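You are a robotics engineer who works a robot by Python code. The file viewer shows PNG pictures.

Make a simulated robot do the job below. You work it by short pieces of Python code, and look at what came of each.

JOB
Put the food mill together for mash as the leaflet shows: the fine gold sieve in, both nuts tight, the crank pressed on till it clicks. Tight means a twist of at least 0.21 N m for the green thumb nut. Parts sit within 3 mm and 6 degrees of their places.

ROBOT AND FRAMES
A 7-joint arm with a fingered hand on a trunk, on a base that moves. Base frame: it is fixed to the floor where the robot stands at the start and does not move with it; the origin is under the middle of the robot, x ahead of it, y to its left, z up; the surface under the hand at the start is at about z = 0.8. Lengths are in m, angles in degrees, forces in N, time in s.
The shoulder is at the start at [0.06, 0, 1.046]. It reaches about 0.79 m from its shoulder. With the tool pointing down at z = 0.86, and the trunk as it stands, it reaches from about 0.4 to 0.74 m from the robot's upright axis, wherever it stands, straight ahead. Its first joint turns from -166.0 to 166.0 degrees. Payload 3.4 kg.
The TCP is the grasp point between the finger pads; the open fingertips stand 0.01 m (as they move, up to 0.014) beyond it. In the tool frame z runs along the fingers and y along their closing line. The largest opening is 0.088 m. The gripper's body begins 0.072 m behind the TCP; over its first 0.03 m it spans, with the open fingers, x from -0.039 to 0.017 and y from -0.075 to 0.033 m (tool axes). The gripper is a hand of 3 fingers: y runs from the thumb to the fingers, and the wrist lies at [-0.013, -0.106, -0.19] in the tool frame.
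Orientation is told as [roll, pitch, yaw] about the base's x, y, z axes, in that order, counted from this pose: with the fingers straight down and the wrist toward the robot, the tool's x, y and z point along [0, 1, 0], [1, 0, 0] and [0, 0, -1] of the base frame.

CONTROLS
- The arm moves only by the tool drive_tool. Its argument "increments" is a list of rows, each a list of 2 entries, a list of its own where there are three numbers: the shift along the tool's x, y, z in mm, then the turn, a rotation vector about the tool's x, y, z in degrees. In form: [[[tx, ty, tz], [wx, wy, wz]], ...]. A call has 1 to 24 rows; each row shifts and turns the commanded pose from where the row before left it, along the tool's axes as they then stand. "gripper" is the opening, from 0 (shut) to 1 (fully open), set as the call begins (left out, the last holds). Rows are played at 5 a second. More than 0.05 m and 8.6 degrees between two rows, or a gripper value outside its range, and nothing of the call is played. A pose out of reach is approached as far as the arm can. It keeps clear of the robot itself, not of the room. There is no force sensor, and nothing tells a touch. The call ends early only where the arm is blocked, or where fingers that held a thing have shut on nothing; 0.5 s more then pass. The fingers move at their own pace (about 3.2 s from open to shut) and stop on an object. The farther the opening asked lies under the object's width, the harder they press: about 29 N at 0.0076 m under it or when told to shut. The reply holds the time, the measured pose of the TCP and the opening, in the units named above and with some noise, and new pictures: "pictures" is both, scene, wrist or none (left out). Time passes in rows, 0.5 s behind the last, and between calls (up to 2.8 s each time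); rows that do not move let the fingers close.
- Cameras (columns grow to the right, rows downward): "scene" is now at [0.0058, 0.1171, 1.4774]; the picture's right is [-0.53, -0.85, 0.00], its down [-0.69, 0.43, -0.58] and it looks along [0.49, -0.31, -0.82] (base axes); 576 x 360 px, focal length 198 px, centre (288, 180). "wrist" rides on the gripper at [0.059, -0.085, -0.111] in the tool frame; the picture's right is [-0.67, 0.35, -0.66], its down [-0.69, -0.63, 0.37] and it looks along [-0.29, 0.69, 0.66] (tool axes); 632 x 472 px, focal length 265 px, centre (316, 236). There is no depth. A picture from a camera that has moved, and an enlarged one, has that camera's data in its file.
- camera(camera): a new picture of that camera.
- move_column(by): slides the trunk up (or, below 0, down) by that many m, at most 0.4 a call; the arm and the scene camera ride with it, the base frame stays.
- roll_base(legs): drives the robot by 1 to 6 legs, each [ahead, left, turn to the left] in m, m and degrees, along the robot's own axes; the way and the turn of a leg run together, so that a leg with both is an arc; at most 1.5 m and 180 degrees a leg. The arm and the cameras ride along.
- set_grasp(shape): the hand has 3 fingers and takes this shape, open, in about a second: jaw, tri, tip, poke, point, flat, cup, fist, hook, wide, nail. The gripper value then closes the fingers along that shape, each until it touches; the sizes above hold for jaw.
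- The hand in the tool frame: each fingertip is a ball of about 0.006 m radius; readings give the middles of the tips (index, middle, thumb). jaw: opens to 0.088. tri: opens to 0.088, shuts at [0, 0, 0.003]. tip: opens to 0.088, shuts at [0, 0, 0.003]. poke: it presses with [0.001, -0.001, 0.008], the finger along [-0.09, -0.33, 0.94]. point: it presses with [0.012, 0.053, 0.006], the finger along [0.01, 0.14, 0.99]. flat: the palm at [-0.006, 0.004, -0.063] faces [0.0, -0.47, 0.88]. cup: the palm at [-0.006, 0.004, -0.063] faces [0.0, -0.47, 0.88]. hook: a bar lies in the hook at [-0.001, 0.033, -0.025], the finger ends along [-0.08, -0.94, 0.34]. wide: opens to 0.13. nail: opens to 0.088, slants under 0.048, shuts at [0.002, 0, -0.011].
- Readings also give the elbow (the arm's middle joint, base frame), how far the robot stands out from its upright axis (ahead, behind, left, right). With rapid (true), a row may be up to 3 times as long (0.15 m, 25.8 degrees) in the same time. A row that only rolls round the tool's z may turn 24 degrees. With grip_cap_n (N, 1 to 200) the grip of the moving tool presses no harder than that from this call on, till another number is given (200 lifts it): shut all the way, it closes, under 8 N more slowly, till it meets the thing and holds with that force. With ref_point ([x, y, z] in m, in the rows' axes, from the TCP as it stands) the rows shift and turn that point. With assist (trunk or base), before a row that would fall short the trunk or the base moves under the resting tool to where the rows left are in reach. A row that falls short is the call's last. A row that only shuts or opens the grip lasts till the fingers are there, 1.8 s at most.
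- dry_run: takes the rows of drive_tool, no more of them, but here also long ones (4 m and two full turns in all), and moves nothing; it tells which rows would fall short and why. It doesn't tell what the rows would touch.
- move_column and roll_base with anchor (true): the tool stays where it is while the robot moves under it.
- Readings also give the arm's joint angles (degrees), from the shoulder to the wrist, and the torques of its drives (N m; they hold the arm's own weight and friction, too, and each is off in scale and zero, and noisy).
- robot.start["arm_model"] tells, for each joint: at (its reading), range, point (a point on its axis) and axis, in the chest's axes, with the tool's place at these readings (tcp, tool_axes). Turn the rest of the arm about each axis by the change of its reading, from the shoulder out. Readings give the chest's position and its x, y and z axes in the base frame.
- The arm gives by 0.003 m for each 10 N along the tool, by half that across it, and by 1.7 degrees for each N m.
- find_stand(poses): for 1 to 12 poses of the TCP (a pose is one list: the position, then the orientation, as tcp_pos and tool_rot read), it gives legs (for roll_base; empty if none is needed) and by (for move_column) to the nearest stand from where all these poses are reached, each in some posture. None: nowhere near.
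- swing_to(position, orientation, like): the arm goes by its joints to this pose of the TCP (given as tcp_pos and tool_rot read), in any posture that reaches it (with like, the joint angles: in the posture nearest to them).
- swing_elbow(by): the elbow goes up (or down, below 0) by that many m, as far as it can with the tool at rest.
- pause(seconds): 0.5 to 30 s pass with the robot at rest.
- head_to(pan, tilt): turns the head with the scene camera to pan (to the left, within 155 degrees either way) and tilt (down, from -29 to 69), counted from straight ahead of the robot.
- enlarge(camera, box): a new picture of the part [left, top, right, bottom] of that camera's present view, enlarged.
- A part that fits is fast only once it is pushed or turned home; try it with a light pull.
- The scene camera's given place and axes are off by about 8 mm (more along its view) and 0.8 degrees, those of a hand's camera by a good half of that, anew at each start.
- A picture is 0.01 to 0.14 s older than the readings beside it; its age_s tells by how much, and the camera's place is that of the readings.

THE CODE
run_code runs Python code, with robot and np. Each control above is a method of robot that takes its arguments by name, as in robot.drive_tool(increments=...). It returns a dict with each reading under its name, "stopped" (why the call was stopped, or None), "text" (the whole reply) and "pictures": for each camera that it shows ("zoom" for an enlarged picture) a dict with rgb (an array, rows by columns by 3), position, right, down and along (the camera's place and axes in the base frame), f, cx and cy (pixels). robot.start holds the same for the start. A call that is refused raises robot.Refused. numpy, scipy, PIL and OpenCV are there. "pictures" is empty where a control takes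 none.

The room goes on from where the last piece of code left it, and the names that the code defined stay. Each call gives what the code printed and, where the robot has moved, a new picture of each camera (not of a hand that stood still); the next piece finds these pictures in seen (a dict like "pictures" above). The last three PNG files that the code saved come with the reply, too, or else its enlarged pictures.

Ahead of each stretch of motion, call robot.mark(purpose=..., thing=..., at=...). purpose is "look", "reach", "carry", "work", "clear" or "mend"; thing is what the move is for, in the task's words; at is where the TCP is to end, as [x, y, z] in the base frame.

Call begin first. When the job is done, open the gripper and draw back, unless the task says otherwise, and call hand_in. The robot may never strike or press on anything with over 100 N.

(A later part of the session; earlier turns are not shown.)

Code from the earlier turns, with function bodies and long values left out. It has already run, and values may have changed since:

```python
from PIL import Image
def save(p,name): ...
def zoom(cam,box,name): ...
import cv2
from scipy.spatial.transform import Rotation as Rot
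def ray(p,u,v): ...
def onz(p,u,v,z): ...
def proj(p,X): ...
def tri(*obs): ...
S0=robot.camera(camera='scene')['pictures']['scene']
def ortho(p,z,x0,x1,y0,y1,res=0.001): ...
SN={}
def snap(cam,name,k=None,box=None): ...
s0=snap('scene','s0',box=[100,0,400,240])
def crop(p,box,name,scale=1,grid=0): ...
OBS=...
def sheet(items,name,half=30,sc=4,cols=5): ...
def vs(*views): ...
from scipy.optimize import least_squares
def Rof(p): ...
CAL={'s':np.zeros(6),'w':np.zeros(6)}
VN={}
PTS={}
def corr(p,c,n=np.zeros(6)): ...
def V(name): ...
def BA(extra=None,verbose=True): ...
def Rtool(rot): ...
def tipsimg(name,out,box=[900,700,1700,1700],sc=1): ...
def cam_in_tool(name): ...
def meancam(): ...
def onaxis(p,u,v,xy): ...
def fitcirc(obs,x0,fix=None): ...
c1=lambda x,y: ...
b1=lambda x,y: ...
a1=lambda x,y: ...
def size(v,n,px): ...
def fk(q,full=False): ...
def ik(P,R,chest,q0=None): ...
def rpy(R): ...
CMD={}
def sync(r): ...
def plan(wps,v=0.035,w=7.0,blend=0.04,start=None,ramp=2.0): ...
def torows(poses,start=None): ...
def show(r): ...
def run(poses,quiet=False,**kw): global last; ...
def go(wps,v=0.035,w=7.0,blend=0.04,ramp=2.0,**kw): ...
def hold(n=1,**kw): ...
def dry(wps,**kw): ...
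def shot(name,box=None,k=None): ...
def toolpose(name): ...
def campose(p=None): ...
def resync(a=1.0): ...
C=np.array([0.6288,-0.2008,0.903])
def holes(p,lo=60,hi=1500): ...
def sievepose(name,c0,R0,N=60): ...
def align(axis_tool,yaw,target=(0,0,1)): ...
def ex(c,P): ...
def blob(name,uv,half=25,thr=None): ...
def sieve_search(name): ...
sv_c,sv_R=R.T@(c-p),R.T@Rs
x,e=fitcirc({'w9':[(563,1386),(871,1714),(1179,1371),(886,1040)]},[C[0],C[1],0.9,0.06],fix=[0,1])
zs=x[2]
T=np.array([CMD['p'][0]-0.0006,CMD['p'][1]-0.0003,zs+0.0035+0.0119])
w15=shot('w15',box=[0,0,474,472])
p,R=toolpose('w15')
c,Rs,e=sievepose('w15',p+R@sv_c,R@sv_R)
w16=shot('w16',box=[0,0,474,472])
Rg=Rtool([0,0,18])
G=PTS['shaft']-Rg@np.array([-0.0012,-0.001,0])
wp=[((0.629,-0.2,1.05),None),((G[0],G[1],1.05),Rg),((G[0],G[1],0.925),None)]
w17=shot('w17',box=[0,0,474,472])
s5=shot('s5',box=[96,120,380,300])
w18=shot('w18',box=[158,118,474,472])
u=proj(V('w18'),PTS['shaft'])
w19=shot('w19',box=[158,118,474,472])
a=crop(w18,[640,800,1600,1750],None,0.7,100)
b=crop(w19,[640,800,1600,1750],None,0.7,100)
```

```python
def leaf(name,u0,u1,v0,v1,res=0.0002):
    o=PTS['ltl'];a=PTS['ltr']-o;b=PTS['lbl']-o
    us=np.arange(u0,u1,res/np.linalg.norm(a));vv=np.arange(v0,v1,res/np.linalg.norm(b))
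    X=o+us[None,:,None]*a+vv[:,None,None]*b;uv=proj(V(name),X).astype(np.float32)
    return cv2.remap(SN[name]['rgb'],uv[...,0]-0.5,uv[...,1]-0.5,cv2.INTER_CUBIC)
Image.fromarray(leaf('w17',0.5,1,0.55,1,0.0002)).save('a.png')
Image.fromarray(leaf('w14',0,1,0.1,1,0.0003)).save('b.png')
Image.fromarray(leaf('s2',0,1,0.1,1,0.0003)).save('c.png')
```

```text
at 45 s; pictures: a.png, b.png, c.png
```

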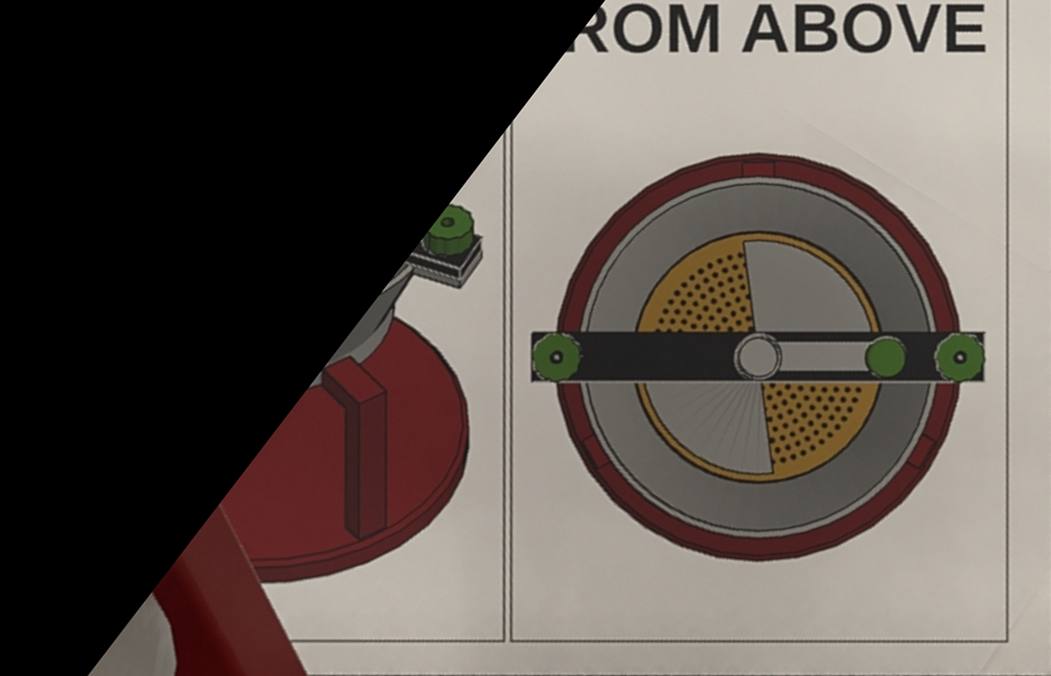

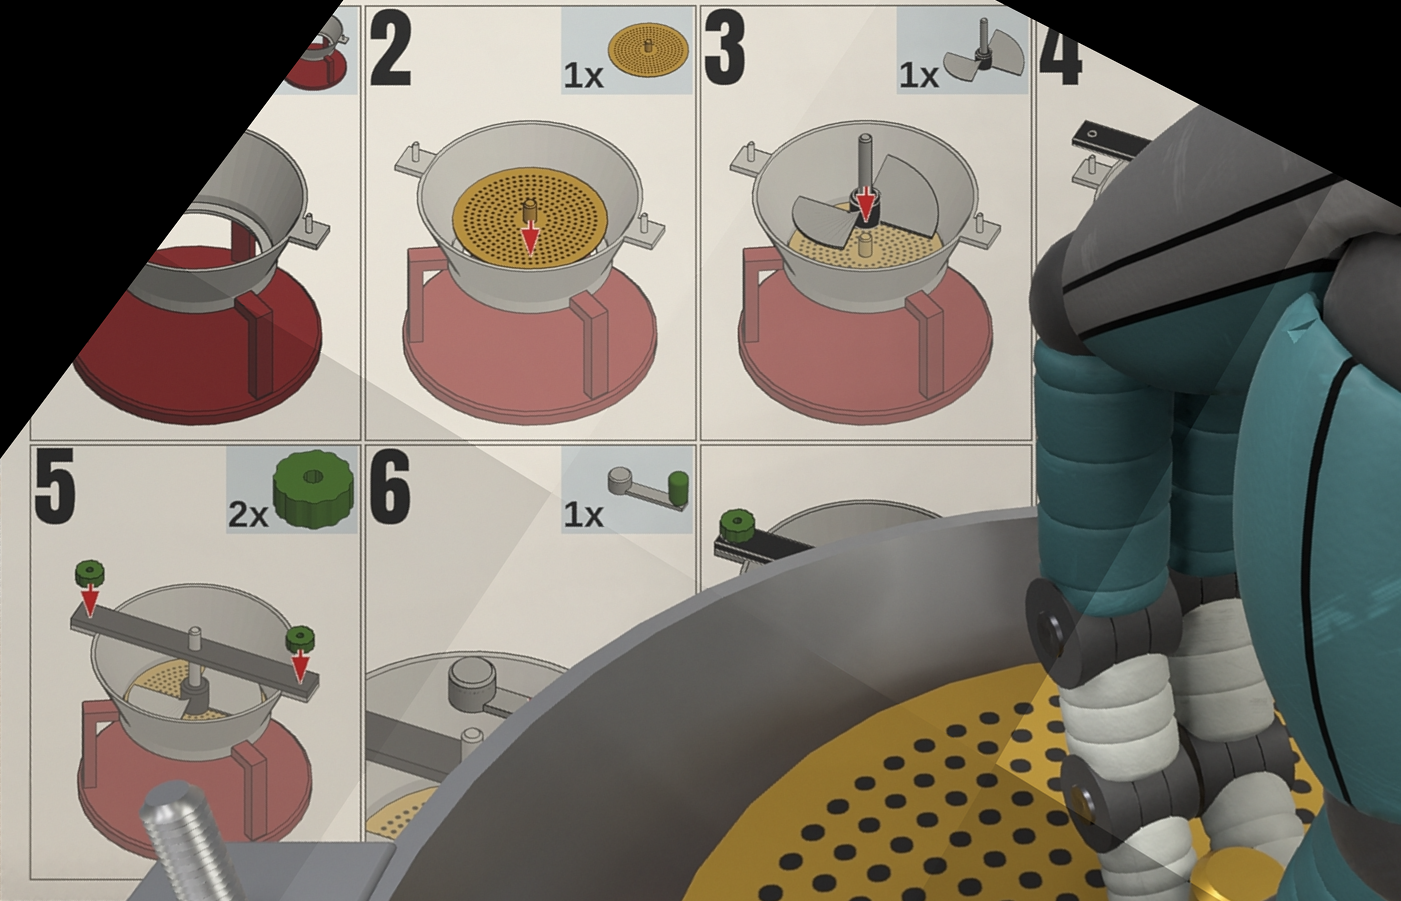

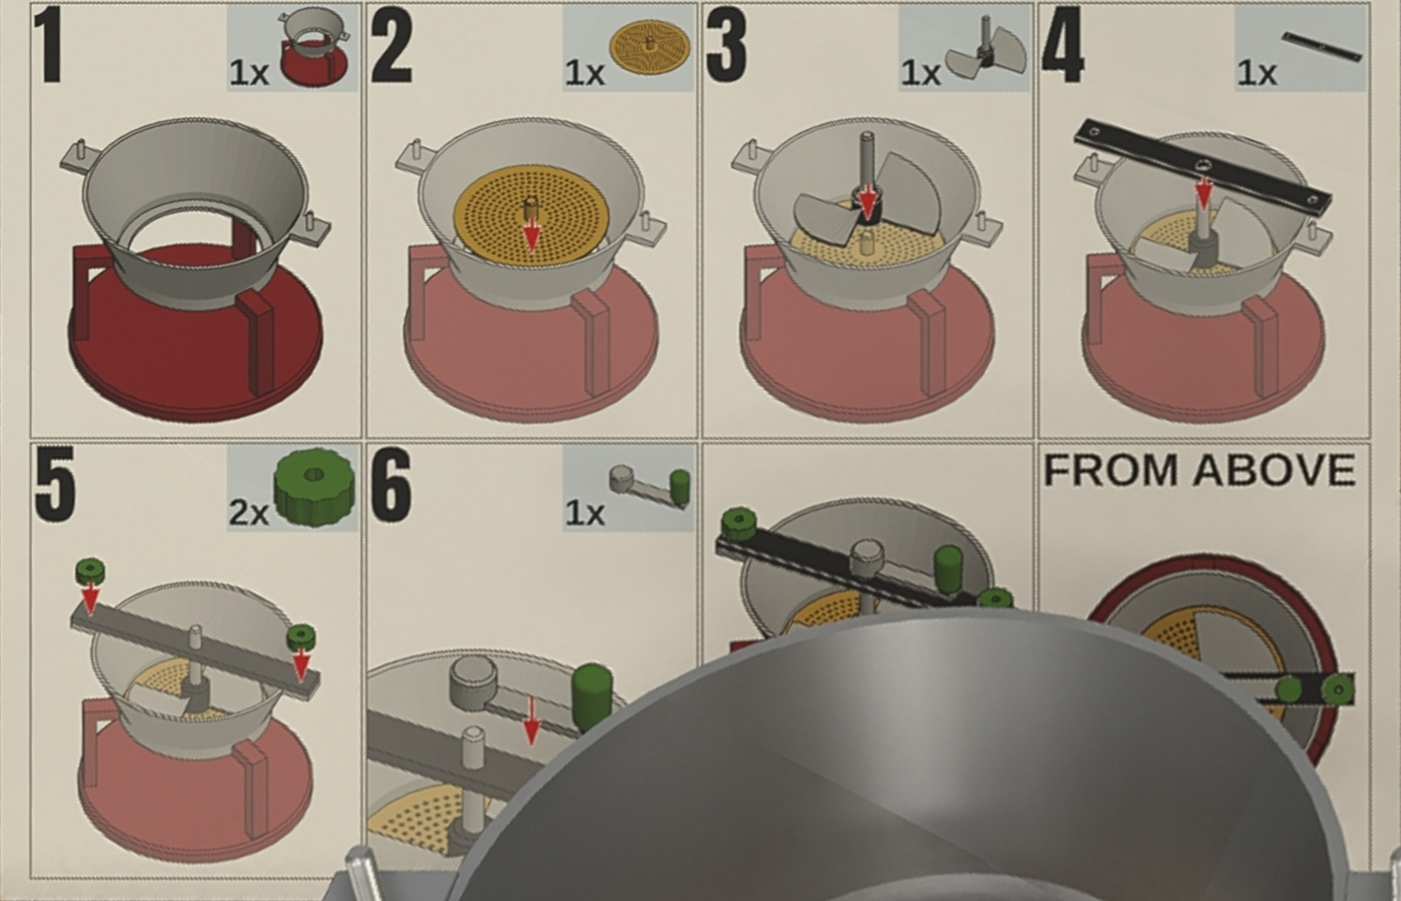

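```python
OBS['w17'].update(cA=(875.2,1015.6),cB=(531.5,1398),cC=(903.5,1673))
OBS['w1'].update(cA=b1(642,864),cB=b1(549,1100),cC=b1(749,1163));OBS['s1'].update(cA=c1(895,416),cB=c1(1018,494),cC=c1(1140,413))
def BA(extra=None,verbose=True):
    views=list(OBS);cnt={}
    for v in views:
        for n in OBS[v]: cnt.setdefault(n,[]).append(v)
    names=[n for n in cnt if len(cnt[n])>1]
    X0=[tri(*[(V(v),*OBS[v][n]) for v in cnt[n]])[0] for n in names]
    x0=np.r_[CAL['s'],CAL['w'],np.ravel([VN.get(v,np.zeros(6)) for v in views]),np.ravel(X0)]
    def un(x): return {'s':x[:6],'w':x[6:12]},dict(zip(views,x[12:12+6*len(views)].reshape(-1,6))),dict(zip(names,x[12+6*len(views):].reshape(-1,3)))
    def f(x,rep=False):
        c,vn,P=un(x);r=[c['s'][:3]/0.007,c['s'][3:]/0.012,c['w'][:3]/0.004,c['w'][3:]/0.007]
        for v in views:
            r+=[vn[v][:3]/(0.0008 if v[0]=='w' else 0.0004),vn[v][3:]/(0.0015 if v[0]=='w' else 0.0007)];q=corr(SN[v],c[v[0]],vn[v])
            ns=[n for n in OBS[v] if n in P]
            if not ns: continue
            e=proj(q,np.array([P[n] for n in ns]))-np.array([OBS[v][n] for n in ns]);r.append(e.ravel()/0.6)
            if rep: print(v,'noise',np.round(vn[v][:3]*1e3,1),np.round(np.degrees(vn[v][3:]),2),{n:round(float(np.linalg.norm(a)),1) for n,a in zip(ns,e) if np.linalg.norm(a)>1.0})
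        if extra: r.append(np.ravel(extra(c,P)))
        return np.concatenate(r)
    s=least_squares(f,x0,x_scale=0.001,loss='soft_l1',f_scale=2,max_nfev=15)
    c,vn,P=un(s.x);CAL.update(c);VN.update(vn);PTS.update(P)
    sd=np.sqrt(np.diag(np.linalg.inv(s.jac.T@s.jac)));sc,_,sP=un(sd)
    if verbose:
        f(s.x,True)
        for k in c: print(k,np.round(c[k][:3]*1e3,1),np.round(np.degrees(c[k][3:]),2),'sd',np.round(sc[k][:3]*1e3,1),np.round(np.degrees(sc[k][3:]),2))
        for n in names: print(n,P[n],np.round(sP[n]*1e3,1))
def ex2(c,P): return ex(c,P)+[(P['cA'][2]-P['cC'][2])/0.0003]+list((P['mpin'][:2]-(P['studL']+P['studR'])[:2]/2)/0.0007)
BA(ex2)
PB=np.r_[((PTS['cA']+PTS['cC'])/2)[:2],0.8005];print('paddle bottom',PB)
PM={n:PTS[n]-PB for n in('shaft','cA','cB','cC')}
robot.mark(purpose='carry',thing='paddle',at=[0.628,-0.201,0.985])
r=go([(CMD['p']+[0,0,0.03],None)],v=0.012)
w20=shot('w20',box=[0,118,474,472])
crop(w20,[550,850,1500,1750],'a.png',1.1,50)
```

```text
s0 noise [-0.   0.1 -0.1] [0.02 0.01 0.01] {'hub': 1.3}
w0 noise [-0.2 -0.2 -0.4] [-0.01  0.06  0.05] {}
s1 noise [-0.2 -0.1  0.2] [-0.01  0.01  0.  ] {}
w1 noise [-0.  -0.1 -0. ] [ 0.02 -0.06 -0.02] {}
w2 noise [0.3 0.1 0.5] [ 0.01 -0.02  0.  ] {}
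s2 noise [-0.   0.  -0.2] [-0. -0. -0.] {}
w5 noise [-0.   0.2 -0.3] [0.   0.02 0.01] {}
s3 noise [ 0.1 -0.   0. ] [-0.    0.01 -0.01] {}
w9 noise [ 0.3 -0.1 -0. ] [-0.04  0.   -0.09] {}
w17 noise [-0.4 -0.1  0.2] [ 0.01 -0.    0.01] {}
w16 noise [-0.5 -0.1 -0.5] [ 0.    0.01 -0.  ] {}
s5 noise [ 0.2 -0.   0. ] [-0.01 -0.02 -0.  ] {}
w14 noise [ 0.4 -0.1  0.4] [ 0.   -0.01 -0.  ] {}
w10 noise [0.2 0.2 0.2] [ 0. -0.  0.] {}
s [-5.2  0.4 10.1] [-1.08 -0.17  0.44] sd [1.2 1.3 1.4] [0.08 0.09 0.09]
w [-1.9 -4.5  5. ] [-0.27 -0.41  0.1 ] sd [0.4 0.5 1. ] [0.1  0.09 0.09]
nut1 [0.5761 0.2255 0.8165] [1.1 0.9 1.1]
gpin [0.7051 0.2211 0.8213] [1.1 0.9 1.2]
hub [0.5996 0.0438 0.8195] [1.  0.7 1.1]
bn [0.8436 0.2578 0.8148] [1.3 1.  1.4]
bc [0.9572 0.2462 0.8148] [1.5 1.1 1.4]
bf [1.0708 0.2346 0.8148] [1.8 1.1 1.5]
ltl [0.947  0.1096 1.0651] [1.2 0.9 1.3]
ltr [ 0.9385 -0.3104  1.0652] [1.4 0.7 1.1]
lbl [0.797  0.1127 0.8049] [1.1 0.9 1.2]
studR [ 0.6258 -0.3149  0.9962] [0.8 0.6 1. ]
shaft [ 0.596  -0.4818  0.9001] [0.8 0.7 1.1]
studL [ 0.6307 -0.0865  0.9962] [0.9 0.7 1. ]
nut2 [ 0.8631 -0.3919  0.8166] [1.  0.7 1.1]
pin [ 0.8186 -0.5269  0.8211] [1.2 0.8 1.2]
cA [ 0.6311 -0.4259  0.8027] [1.  0.6 1.4]
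cB [ 0.5358 -0.4543  0.8228] [0.8 0.7 1.4]
cC [ 0.5612 -0.5381  0.8027] [0.8 0.8 1.4]
pin2 [ 0.778  -0.4789  0.8213] [0.9 0.7 1.4]
pin3 [ 0.764  -0.4616  0.8211] [0.9 0.8 1.3]
mpin [ 0.628  -0.2016  0.9265] [1.  0.6 1.3]
paddle bottom [ 0.5962 -0.482   0.8005]
t 46.8 tcp [0.5968, -0.4816, 0.9056] [-0.2, -0.4, 17.9] gap 0.0023 err mm [ 0.3 -1.  -1.4] stop None
  q [-34.5, 6.8, -51.2, 133.4, 71.3, 26.0, -94.9] tau [0.48, -3.41, -0.44, -3.84, 0.45, 0.27, 0.01] tips [[0.0051, 0.0081, 0.004], [-0.0089, 0.0055, 0.0036], [-0.0002, -0.0109, 0.0034]]
at 47 s; pictures: scene, wrist, a.png
```

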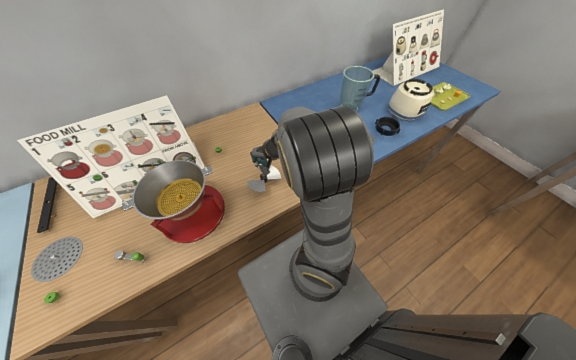

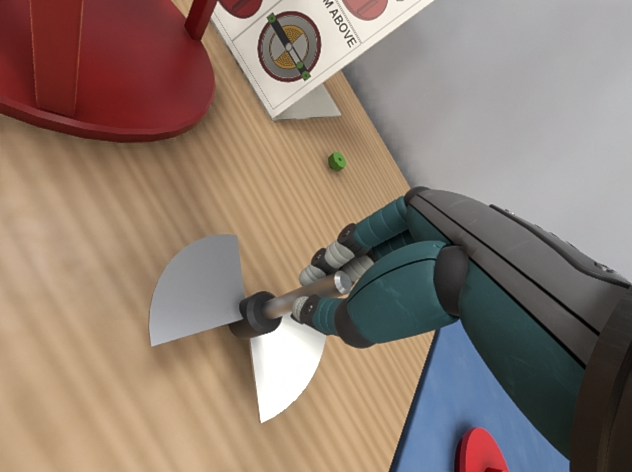

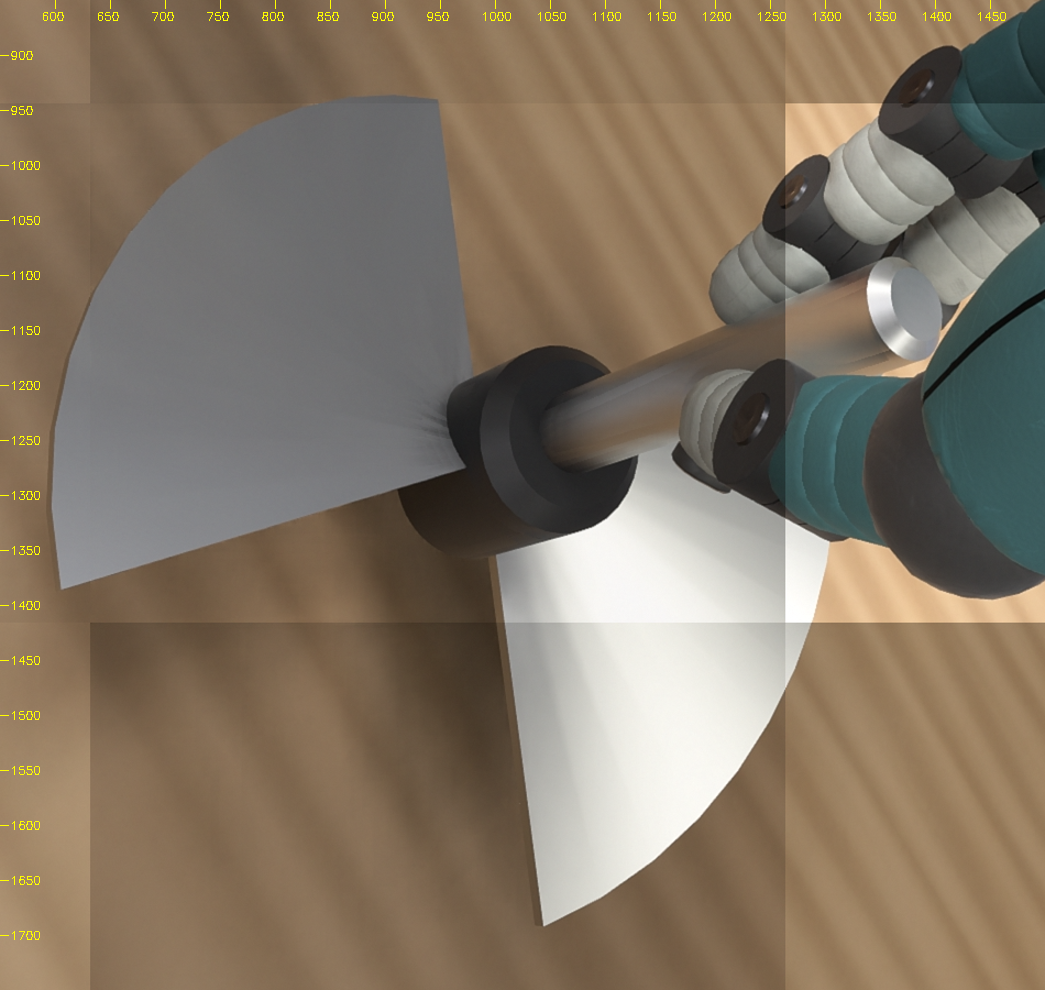

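```python
def pnp(q,model,obs,c0,R0):
    M=np.array([model[n] for n in obs]);U=np.array([obs[n] for n in obs])
    s=least_squares(lambda x:(proj(q,x[:3]+M@(Rot.from_rotvec(x[3:]).as_matrix()@R0).T)-U).ravel(),np.r_[c0,0,0,0],x_scale=[1e-3]*3+[0.02]*3)
    return s.x[:3],Rot.from_rotvec(s.x[3:]).as_matrix()@R0,np.round(s.fun,1)
po=dict(cA=(948.2,940.5),cB=(605.5,1385.5),cC=(1044,1691.8),shaft=(1382.7,1125.5))
p,R=toolpose('w20');c,Rs,e=pnp(V('w20'),PM,po,PB+[0,0,0.03],np.eye(3));pd_c,pd_R=R.T@(c-p),R.T@Rs
print(pd_c,np.degrees(Rot.from_matrix(Rs).as_rotvec()),e)
C[:2]=((PTS['studL']+PTS['studR'])/2)[:2];d=PTS['studR']-PTS['studL'];MY=np.degrees(np.arctan2(d[1],d[0]));print('bridge azimuth',MY)
turn=MY-np.degrees(np.arctan2(PM['cC'][1],PM['cC'][0]))
Rp=Rot.from_euler('z',turn,degrees=True).as_matrix()@pd_R.T;print(turn,rpy(Rp))
T=np.r_[PTS['mpin'][:2],0.908]-Rp@pd_c;print(T)
wp=[((0.61,-0.47,1.115),None),((T[0],T[1],1.115),Rp),(T+[0,0,0.028],None)]
dry(wp+[(T,None)])
r=run(plan(wp,v=0.03,blend=0.05,ramp=3)+[(T+[0,0,0.028],Rp)])
w21=shot('w21',box=[0,0,474,472]);print(campose()[0])
crop(w21,[300,500,1800,1888],'a.png',0.8,100)
sheet([('w21',n,uv) for n,uv in po.items()]+[('w21',n,tuple(proj(V('w21'),PTS[n]))) for n in('studL','studR','mpin')],'b.png',half=35,cols=4)
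```

```text
[-0.0003 -0.002   0.0769] [-0.5062  1.5801  2.6359] [-0.4  0.2 -0.2 -0.5  0.5  0.1  0.   0.4]
bridge azimuth -91.21464849065191
30.686411439079407 [ 0.0054 -2.0125 45.9286]
[ 0.6273 -0.2019  0.985 ]
every row is in reach
fingertips at the last pose, as now bent (base frame): [[0.629, -0.194, 0.98], [0.638, -0.205, 0.981], [0.62, -0.211, 0.981]]
t 52.6 tcp [0.6279, -0.2038, 1.0118] [-0.4, -2.1, 45.8] gap 0.0039 err mm [ 0.6 -1.9 -1.2] stop None
  q [-42.0, 9.7, -18.5, 105.6, 31.6, 31.5, -43.5] tau [0.33, -6.59, -0.58, -4.32, 0.41, -0.51, 0.01] tips [[0.0051, 0.0081, 0.004], [-0.0085, 0.0048, 0.0024], [0.0014, -0.0112, 0.004]]
[ 0.628  -0.2031  1.0112]
at 53 s; pictures: scene, wrist, a.png, b.png
```

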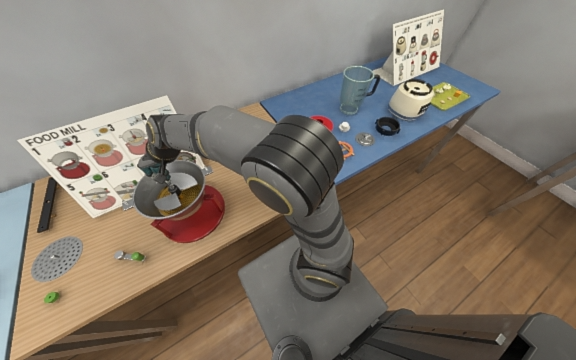

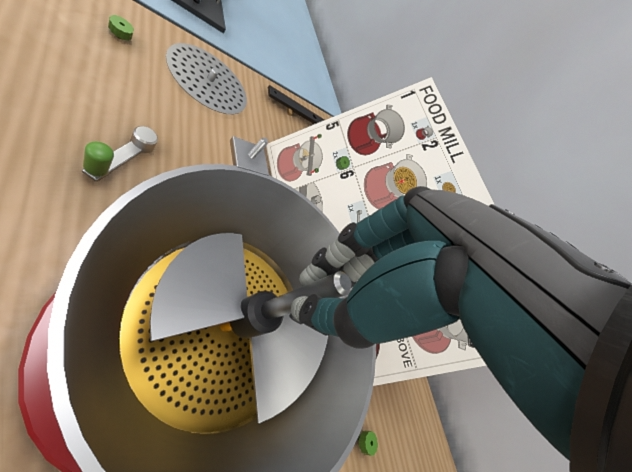

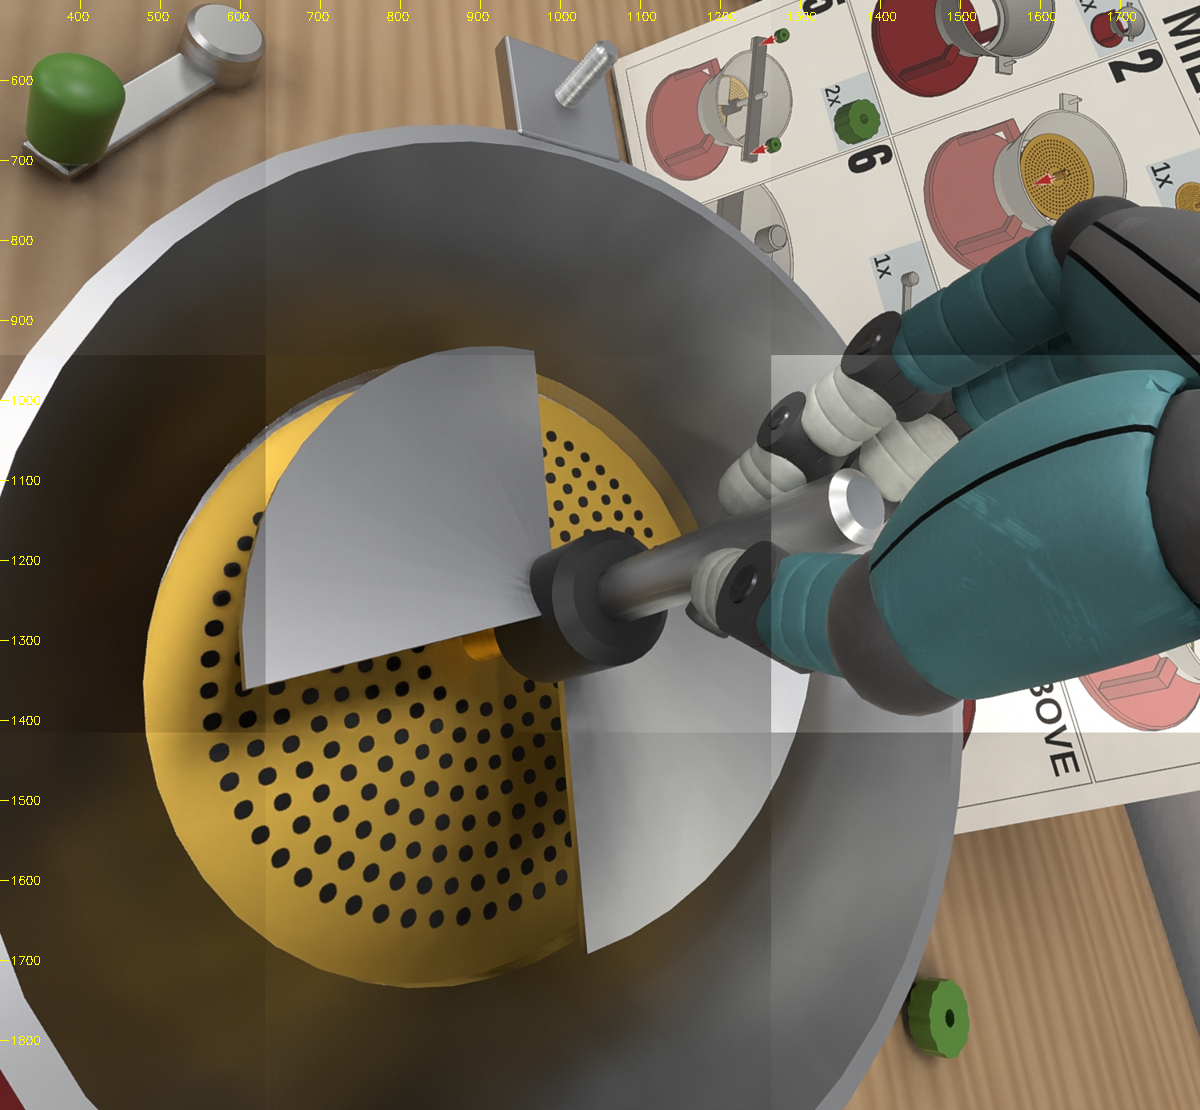

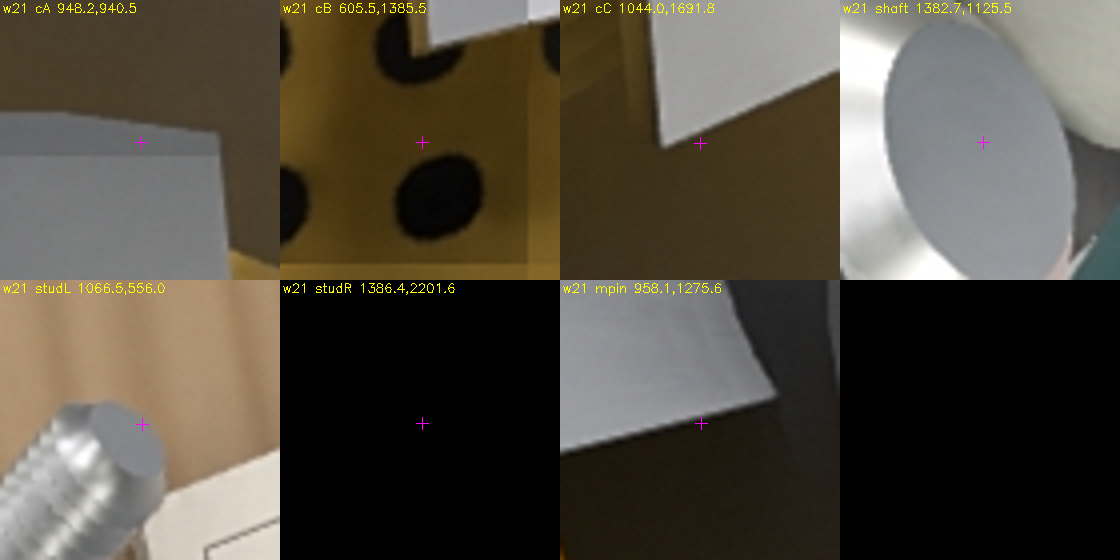

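```python
p,R=toolpose('w16');SC,SR,e=sievepose('w16',p+R@sv_c,R@sv_R);print(SC,SR[:,2],e)
po=dict(cA=(967.3,938.2),cB=(607,1361.5),cC=(1034.7,1692.7),shaft=(1381.7,1128.5))
OBS['w21']=dict(studL=(1062.5,559.7),nut2=blob('w21',proj(V('w21'),PTS['nut2']),18),nut1=blob('w21',proj(V('w21'),PTS['nut1']),18))
print({n:np.array(OBS['w21'][n])-proj(V('w21'),PTS[n]) for n in OBS['w21']})
BA(ex2,False);print(CAL,VN['w21'])
p,R=toolpose('w21');c,Rs,e=pnp(V('w21'),PM,po,p+R@pd_c,R@pd_R);pd_c,pd_R=R.T@(c-p),R.T@Rs
print('paddle',c,Rs[:,2],np.degrees(Rot.from_matrix(Rs).as_rotvec()),e,pd_c)
c2,R2,e=sievepose('w21',SC,SR);print('sieve',c2,R2[:,2],e)
s6=shot('s6',box=[96,120,288,240]);im=s6['rgb'].copy()
for n in PM:
    cv2.drawMarker(im,tuple(np.round(proj(V('s6'),c+Rs@PM[n])).astype(int)),(255,0,255),cv2.MARKER_CROSS,7,1)
crop({'rgb':im},[880,950,1280,1330],'a.png',2.5,50)
```

```text
[ 0.6266 -0.2013  0.9087] [-0.0001  0.0004  1.    ] 0.19134544642642912
{'studL': array([-3.9859,  3.7156]), 'nut2': array([-1.0918,  3.4517]), 'nut1': array([-1.7672,  3.0424])}
{'s': array([-0.0045,  0.0008,  0.0108, -0.0184, -0.0039,  0.008 ]), 'w': array([-0.0019, -0.0042,  0.0052, -0.0033, -0.0072,  0.0023])} [ 0.0004  0.0002  0.0005  0.0003 -0.0004  0.0002]
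paddle [ 0.6308 -0.2025  0.9352] [-0.0253 -0.0047  0.9997] [-0.0949 -1.4856 28.1469] [-0.3  0.3 -0.3 -0.4  0.4 -0.1  0.1  0.3] [-0.0009 -0.0008  0.0766]
sieve [ 0.6266 -0.2019  0.9101] [-0.0052 -0.0017  1.    ] 0.3584620914468472
at 53 s; pictures: a.png
```

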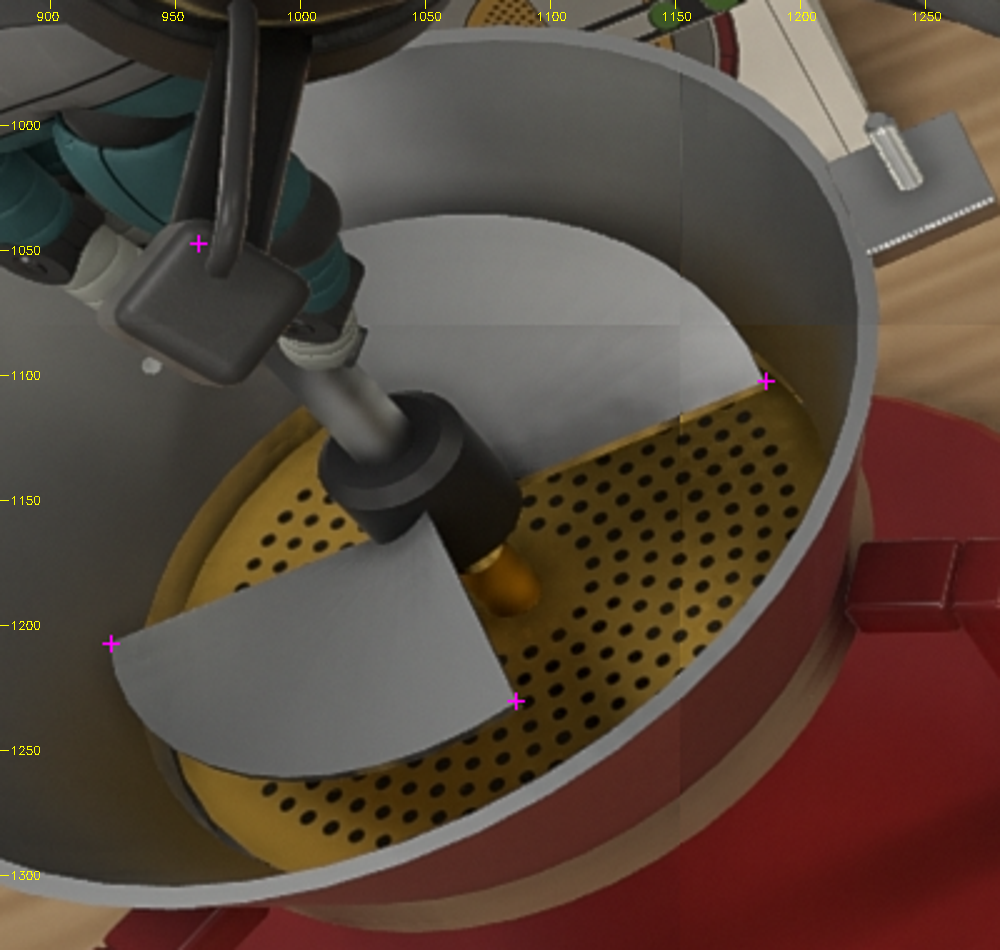

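```python
def place_obj(c,Rs,c1,R1):
    """commanded pose that moves a held thing from (c,Rs) to (c1,R1); p = tool pose at the measurement"""
    dR=R1@Rs.T;return CMD['p']+(c1+dR@(p-c)-p),dR@CMD['R']
Rz=lambda a:Rot.from_euler('z',a,degrees=True).as_matrix()
T1,R1=place_obj(c,Rs,np.array([0.6278,-0.2016,0.9285]),Rz(turn))
r=run(plan([(T1,R1)],v=0.005,w=2)+[(T1,R1)])
w22=shot('w22',box=[0,118,474,472])
def track(n0,n1,uv,half=14,srch=45):
    a=SN[n0]['rgb'];b=SN[n1]['rgb'];x,y=int(uv[0]),int(uv[1])
    m=cv2.matchTemplate(b[y-srch:y+srch,x-srch:x+srch],a[y-half:y+half,x-half:x+half],cv2.TM_CCOEFF_NORMED);_,_,_,l=cv2.minMaxLoc(m)
    return (uv[0]+l[0]-srch+half,uv[1]+l[1]-srch+half)
sheet([('w22',n,uv) for n,uv in po.items()]+[('w22',n,tuple(proj(V('w22'),PTS[n]))) for n in('studL','nut2')],'b.png',half=35,cols=3)
p,R=toolpose('w22');print('paddle if unchanged',p+R@pd_c,(R@pd_R)[:,2]);c2,R2,e=sievepose('w22',SC,SR);print('sieve',c2,R2[:,2],e)
s7=shot('s7',box=[96,120,288,240]);im=s7['rgb'].copy()
for n in PM:
    cv2.drawMarker(im,tuple(np.round(proj(V('s7'),p+R@(pd_c+pd_R@PM[n]))).astype(int)),(255,0,255),cv2.MARKER_CROSS,7,1)
crop({'rgb':im},[880,950,1280,1330],'a.png',2.5,50)
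```

```text
t 53.7 tcp [0.6258, -0.2031, 1.0054] [0.6, -0.9, 48.6] gap 0.0032 err mm [-0.5 -2.4 -0.9] stop None
  q [-40.1, 11.2, -17.6, 104.5, 34.7, 34.4, -48.3] tau [0.42, -6.1, -0.35, -4.66, 0.5, -0.4, 0.01] tips [[0.0051, 0.0081, 0.004], [-0.0085, 0.0048, 0.0024], [0.0014, -0.0112, 0.004]]
paddle if unchanged [ 0.6276 -0.202   0.9301] [ 0.0014 -0.0014  1.    ]
sieve [ 0.6273 -0.2016  0.9105] [-0.0045 -0.0002  1.    ] 0.30434433055525445
at 54 s; pictures: scene, wrist, b.png, a.png
```

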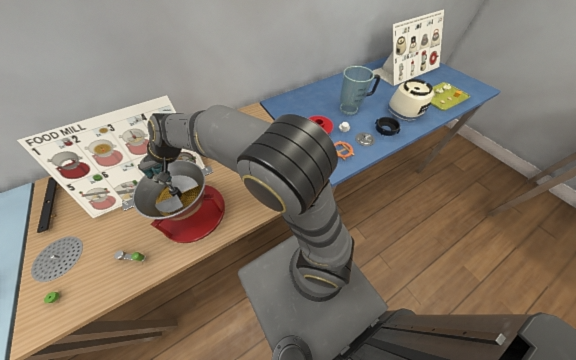

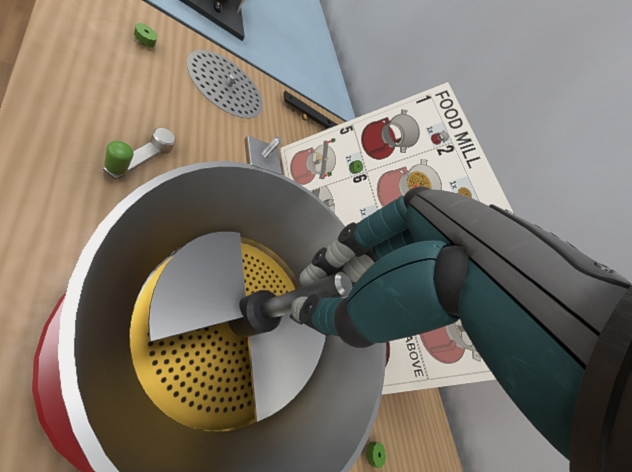

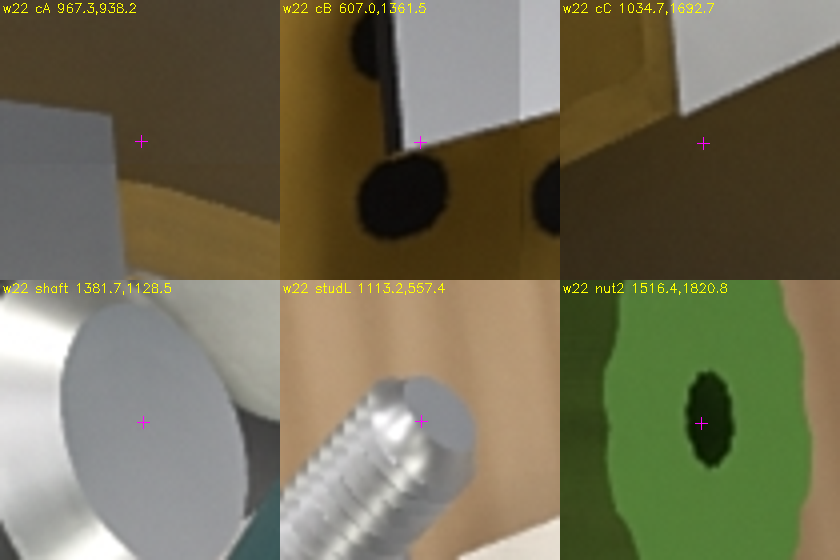

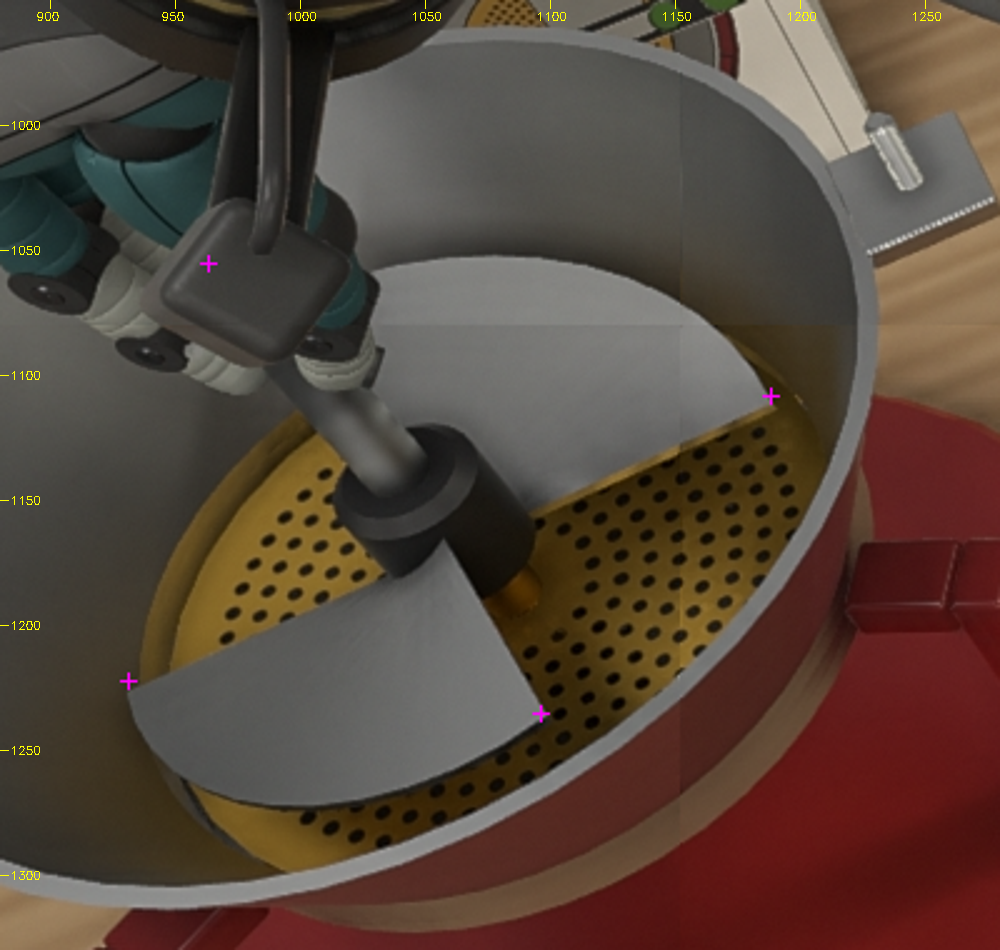

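```python
OBS['w22']=dict(studL=(1117.7,556),nut2=(1518.5,1819.7));BA(ex2,False)
po=dict(cA=(960,932),cB=(602.7,1363.5),cC=(1029.5,1686),shaft=(1384.5,1131))
p,R=toolpose('w22');c,Rs,e=pnp(V('w22'),PM,po,p+R@pd_c,R@pd_R);pd_c,pd_R=R.T@(c-p),R.T@Rs
print('paddle',c,Rs[:,2],e,[proj(V('s7'),c+Rs@PM[n]) for n in('cA','cB','cC')],PTS['mpin'])
dxy=np.array([0.6278,-0.2016])-c[:2];print(dxy);assert np.linalg.norm(dxy)<0.0025
T1=CMD['p']+np.r_[0.6*dxy,-0.001];T2=T1+[0,0,-0.009]
r=run([(T1,CMD['R'])]+plan([(T2,None)],v=0.003,start=(T1,CMD['R']),ramp=1))
w23=shot('w23',box=[0,118,474,472]);sheet([('w23',n,uv) for n,uv in po.items()],'b.png',half=35,cols=4)
s8=shot('s8',box=[96,120,288,240]);crop(s8,[880,950,1280,1330],'a.png',2.5,50)
```

```text
paddle [ 0.6258 -0.2012  0.9295] [ 0.0187 -0.0136  0.9997] [-0.6  0.1 -0.2 -0.7  0.7  0.2  0.   0.5] [array([ 930.4515, 1226.8508]), array([1097.0498, 1235.7279]), array([1188.3616, 1110.783 ])] [ 0.6284 -0.2016  0.9259]
[ 0.002  -0.0004]
t 55.1 tcp [0.6263, -0.2028, 0.9957] [0.6, -0.9, 48.6] gap 0.0031 err mm [-1.2 -1.9 -0.6] stop None
  q [-39.5, 11.9, -17.0, 105.4, 36.2, 33.1, -50.0] tau [0.29, -6.77, -0.41, -4.25, 0.5, -0.55, 0.01] tips [[0.0051, 0.0081, 0.004], [-0.0085, 0.0048, 0.0024], [0.0014, -0.0112, 0.004]]
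at 55 s; pictures: scene, wrist, b.png, a.png
```

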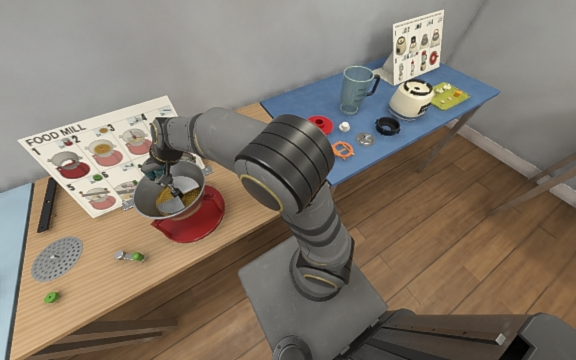

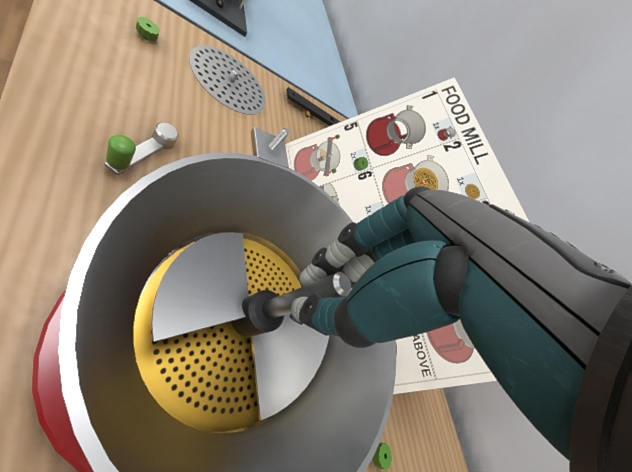

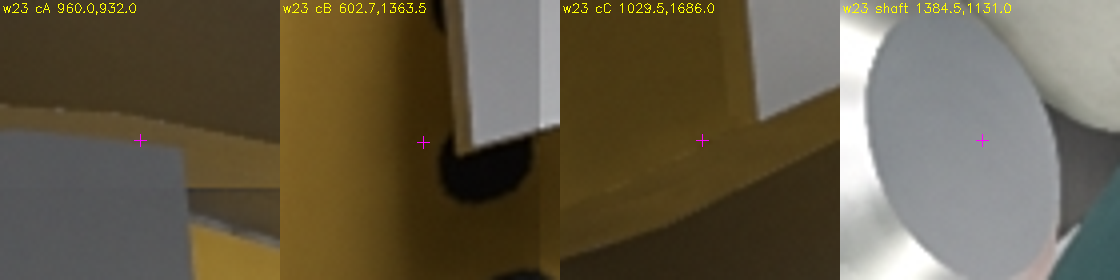

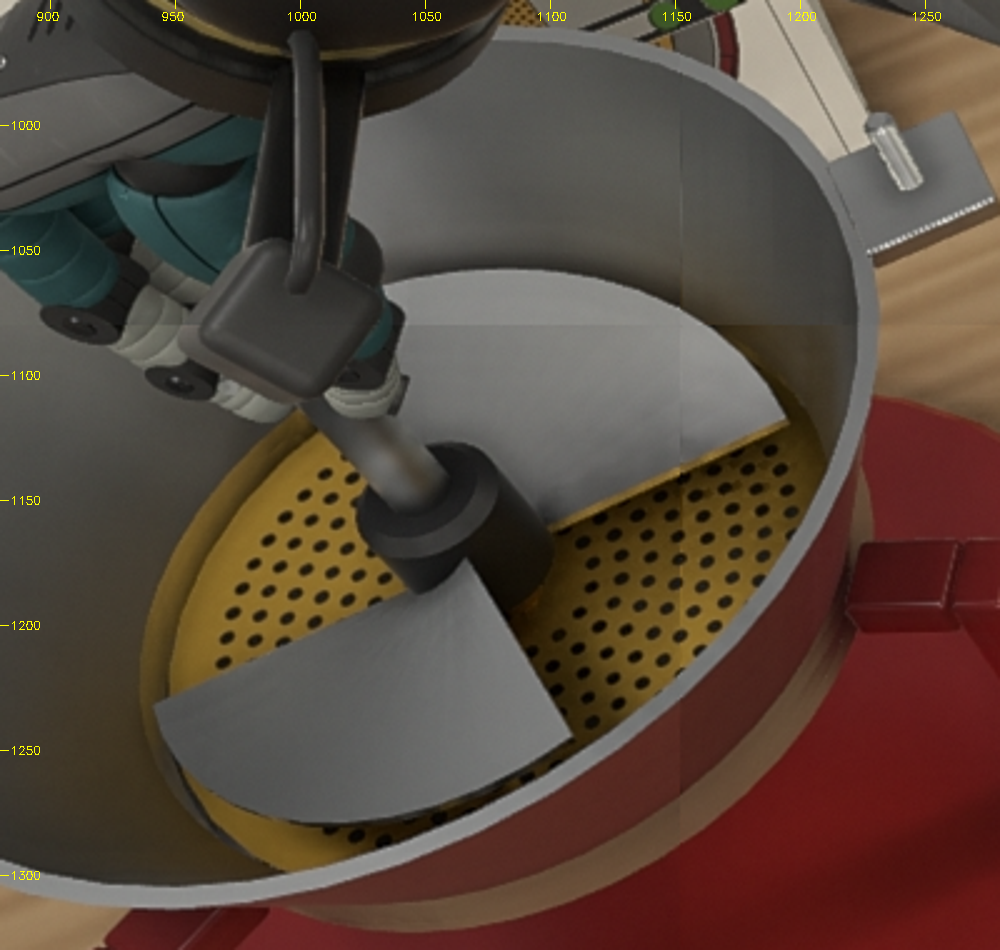

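```python
po=dict(cA=(970.7,934),cB=(615,1364.5),cC=(1044,1681.3),shaft=(1379.7,1131.5))
p,R=toolpose('w23');c,Rs,e=pnp(V('w23'),PM,po,p+R@pd_c,R@pd_R);print('paddle',c,Rs[:,2],e,R.T@(c-p))
assert c[2]<0.922
r=go([(CMD['p']+np.r_[-Rs[:2,2]*0.07,-0.0115],None)],v=0.004,ramp=1.5)
w24=shot('w24',box=[0,118,474,472]);sheet([('w24',n,uv) for n,uv in po.items()],'b.png',half=35,cols=4)
s9=shot('s9',box=[96,120,288,240]);crop(s9,[880,950,1280,1330],'a.png',2.5,50)
```

```text
paddle [ 0.6281 -0.201   0.9194] [-0.0169 -0.0137  0.9998] [-0.4  0.2 -0.2 -0.6  0.6  0.   0.1  0.4] [-0.0014  0.0007  0.0767]
t 56.6 tcp [0.628, -0.2021, 0.985] [0.6, -0.9, 48.6] gap 0.0028 err mm [-0.6 -2.2  0.2] stop None
  q [-38.7, 13.3, -16.2, 105.9, 38.4, 31.6, -52.3] tau [0.19, -6.76, -0.48, -4.2, 0.45, -0.49, 0.01] tips [[0.0051, 0.0081, 0.004], [-0.0091, 0.004, 0.0026], [0.0004, -0.0109, 0.0026]]
at 57 s; pictures: scene, wrist, b.png, a.png
```

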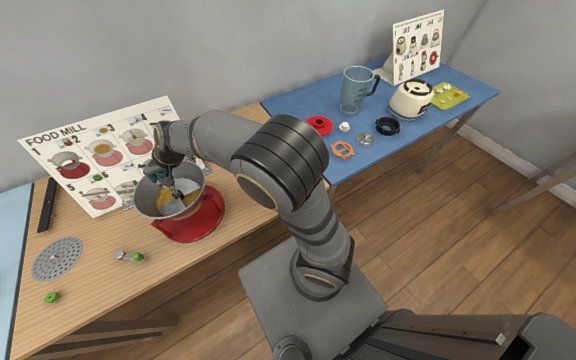

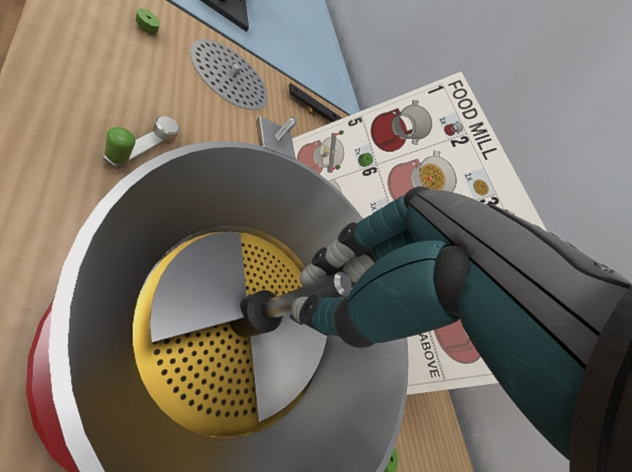

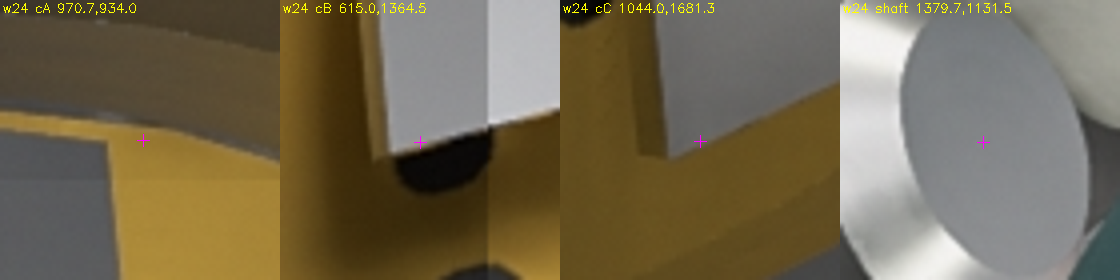

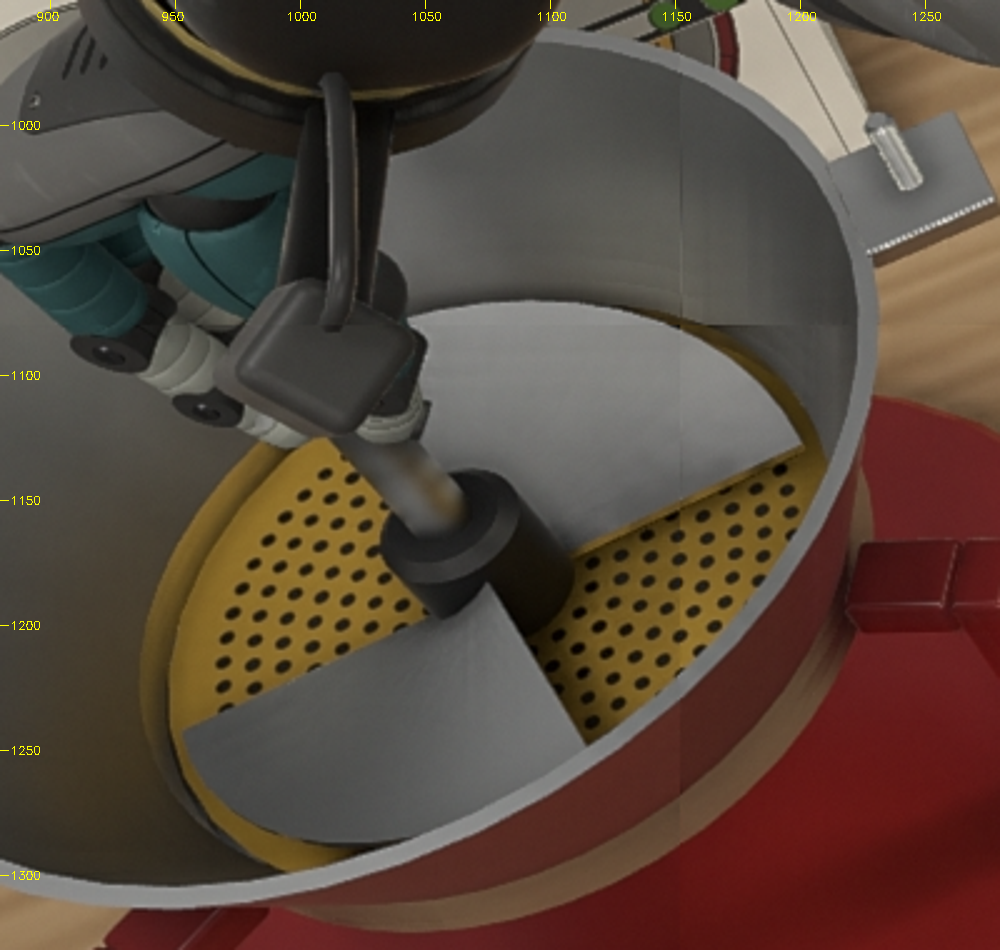

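```python
robot.mark(purpose='clear',thing='paddle',at=[0.62,-0.21,1.08])
r=hold(1,gripper=0.3)
w25=shot('w25',box=[0,0,474,472]);s10=shot('s10',box=[0,120,288,360])
sheet([('w25',n,uv) for n,uv in po.items()]+[('w25',n,tuple(proj(V('w25'),PTS[n]))) for n in('studL','nut1')],'c.png',half=35,cols=3)
crop(s10,[0,1650,1250,2160],'a.png',1,100)
s00=SN['s0'];crop(s0,[580,850,1700,1440],'b.png',1,100)
Sc=corr(S0,CAL['s'])
print('card',[onz(Sc,*u,z) for u,z in [((95,160),0.9),((95,160),0.87),((119,177),0.8),((142,175),0.8),((149,203),0.8)]])
print('feet',onz(Sc,220,267,0),onz(Sc,233,257,0))
```

```text
t 58.1 tcp [0.628, -0.2022, 0.9854] [0.6, -0.9, 48.6] gap 0.0285 err mm [-0.6 -2.3  0.6] stop None
  q [-38.7, 13.2, -16.2, 105.9, 38.3, 31.7, -52.2] tau [-0.02, -6.03, -0.59, -3.97, 0.29, -0.33, 0.04] tips [[0.0052, 0.0198, 0.0032], [-0.01, 0.0194, 0.0027], [0.0002, -0.0195, 0.0021]]
card [array([0.8112, 0.4783, 0.9   ]), array([0.8533, 0.4973, 0.87  ]), array([0.7922, 0.463 , 0.8   ]), array([0.7513, 0.38  , 0.8   ]), array([0.5963, 0.3812, 0.8   ])]
feet [0.5031 0.3782 0.    ] [0.5164 0.2755 0.    ]
at 58 s; pictures: scene, wrist, c.png, a.png, b.png
```

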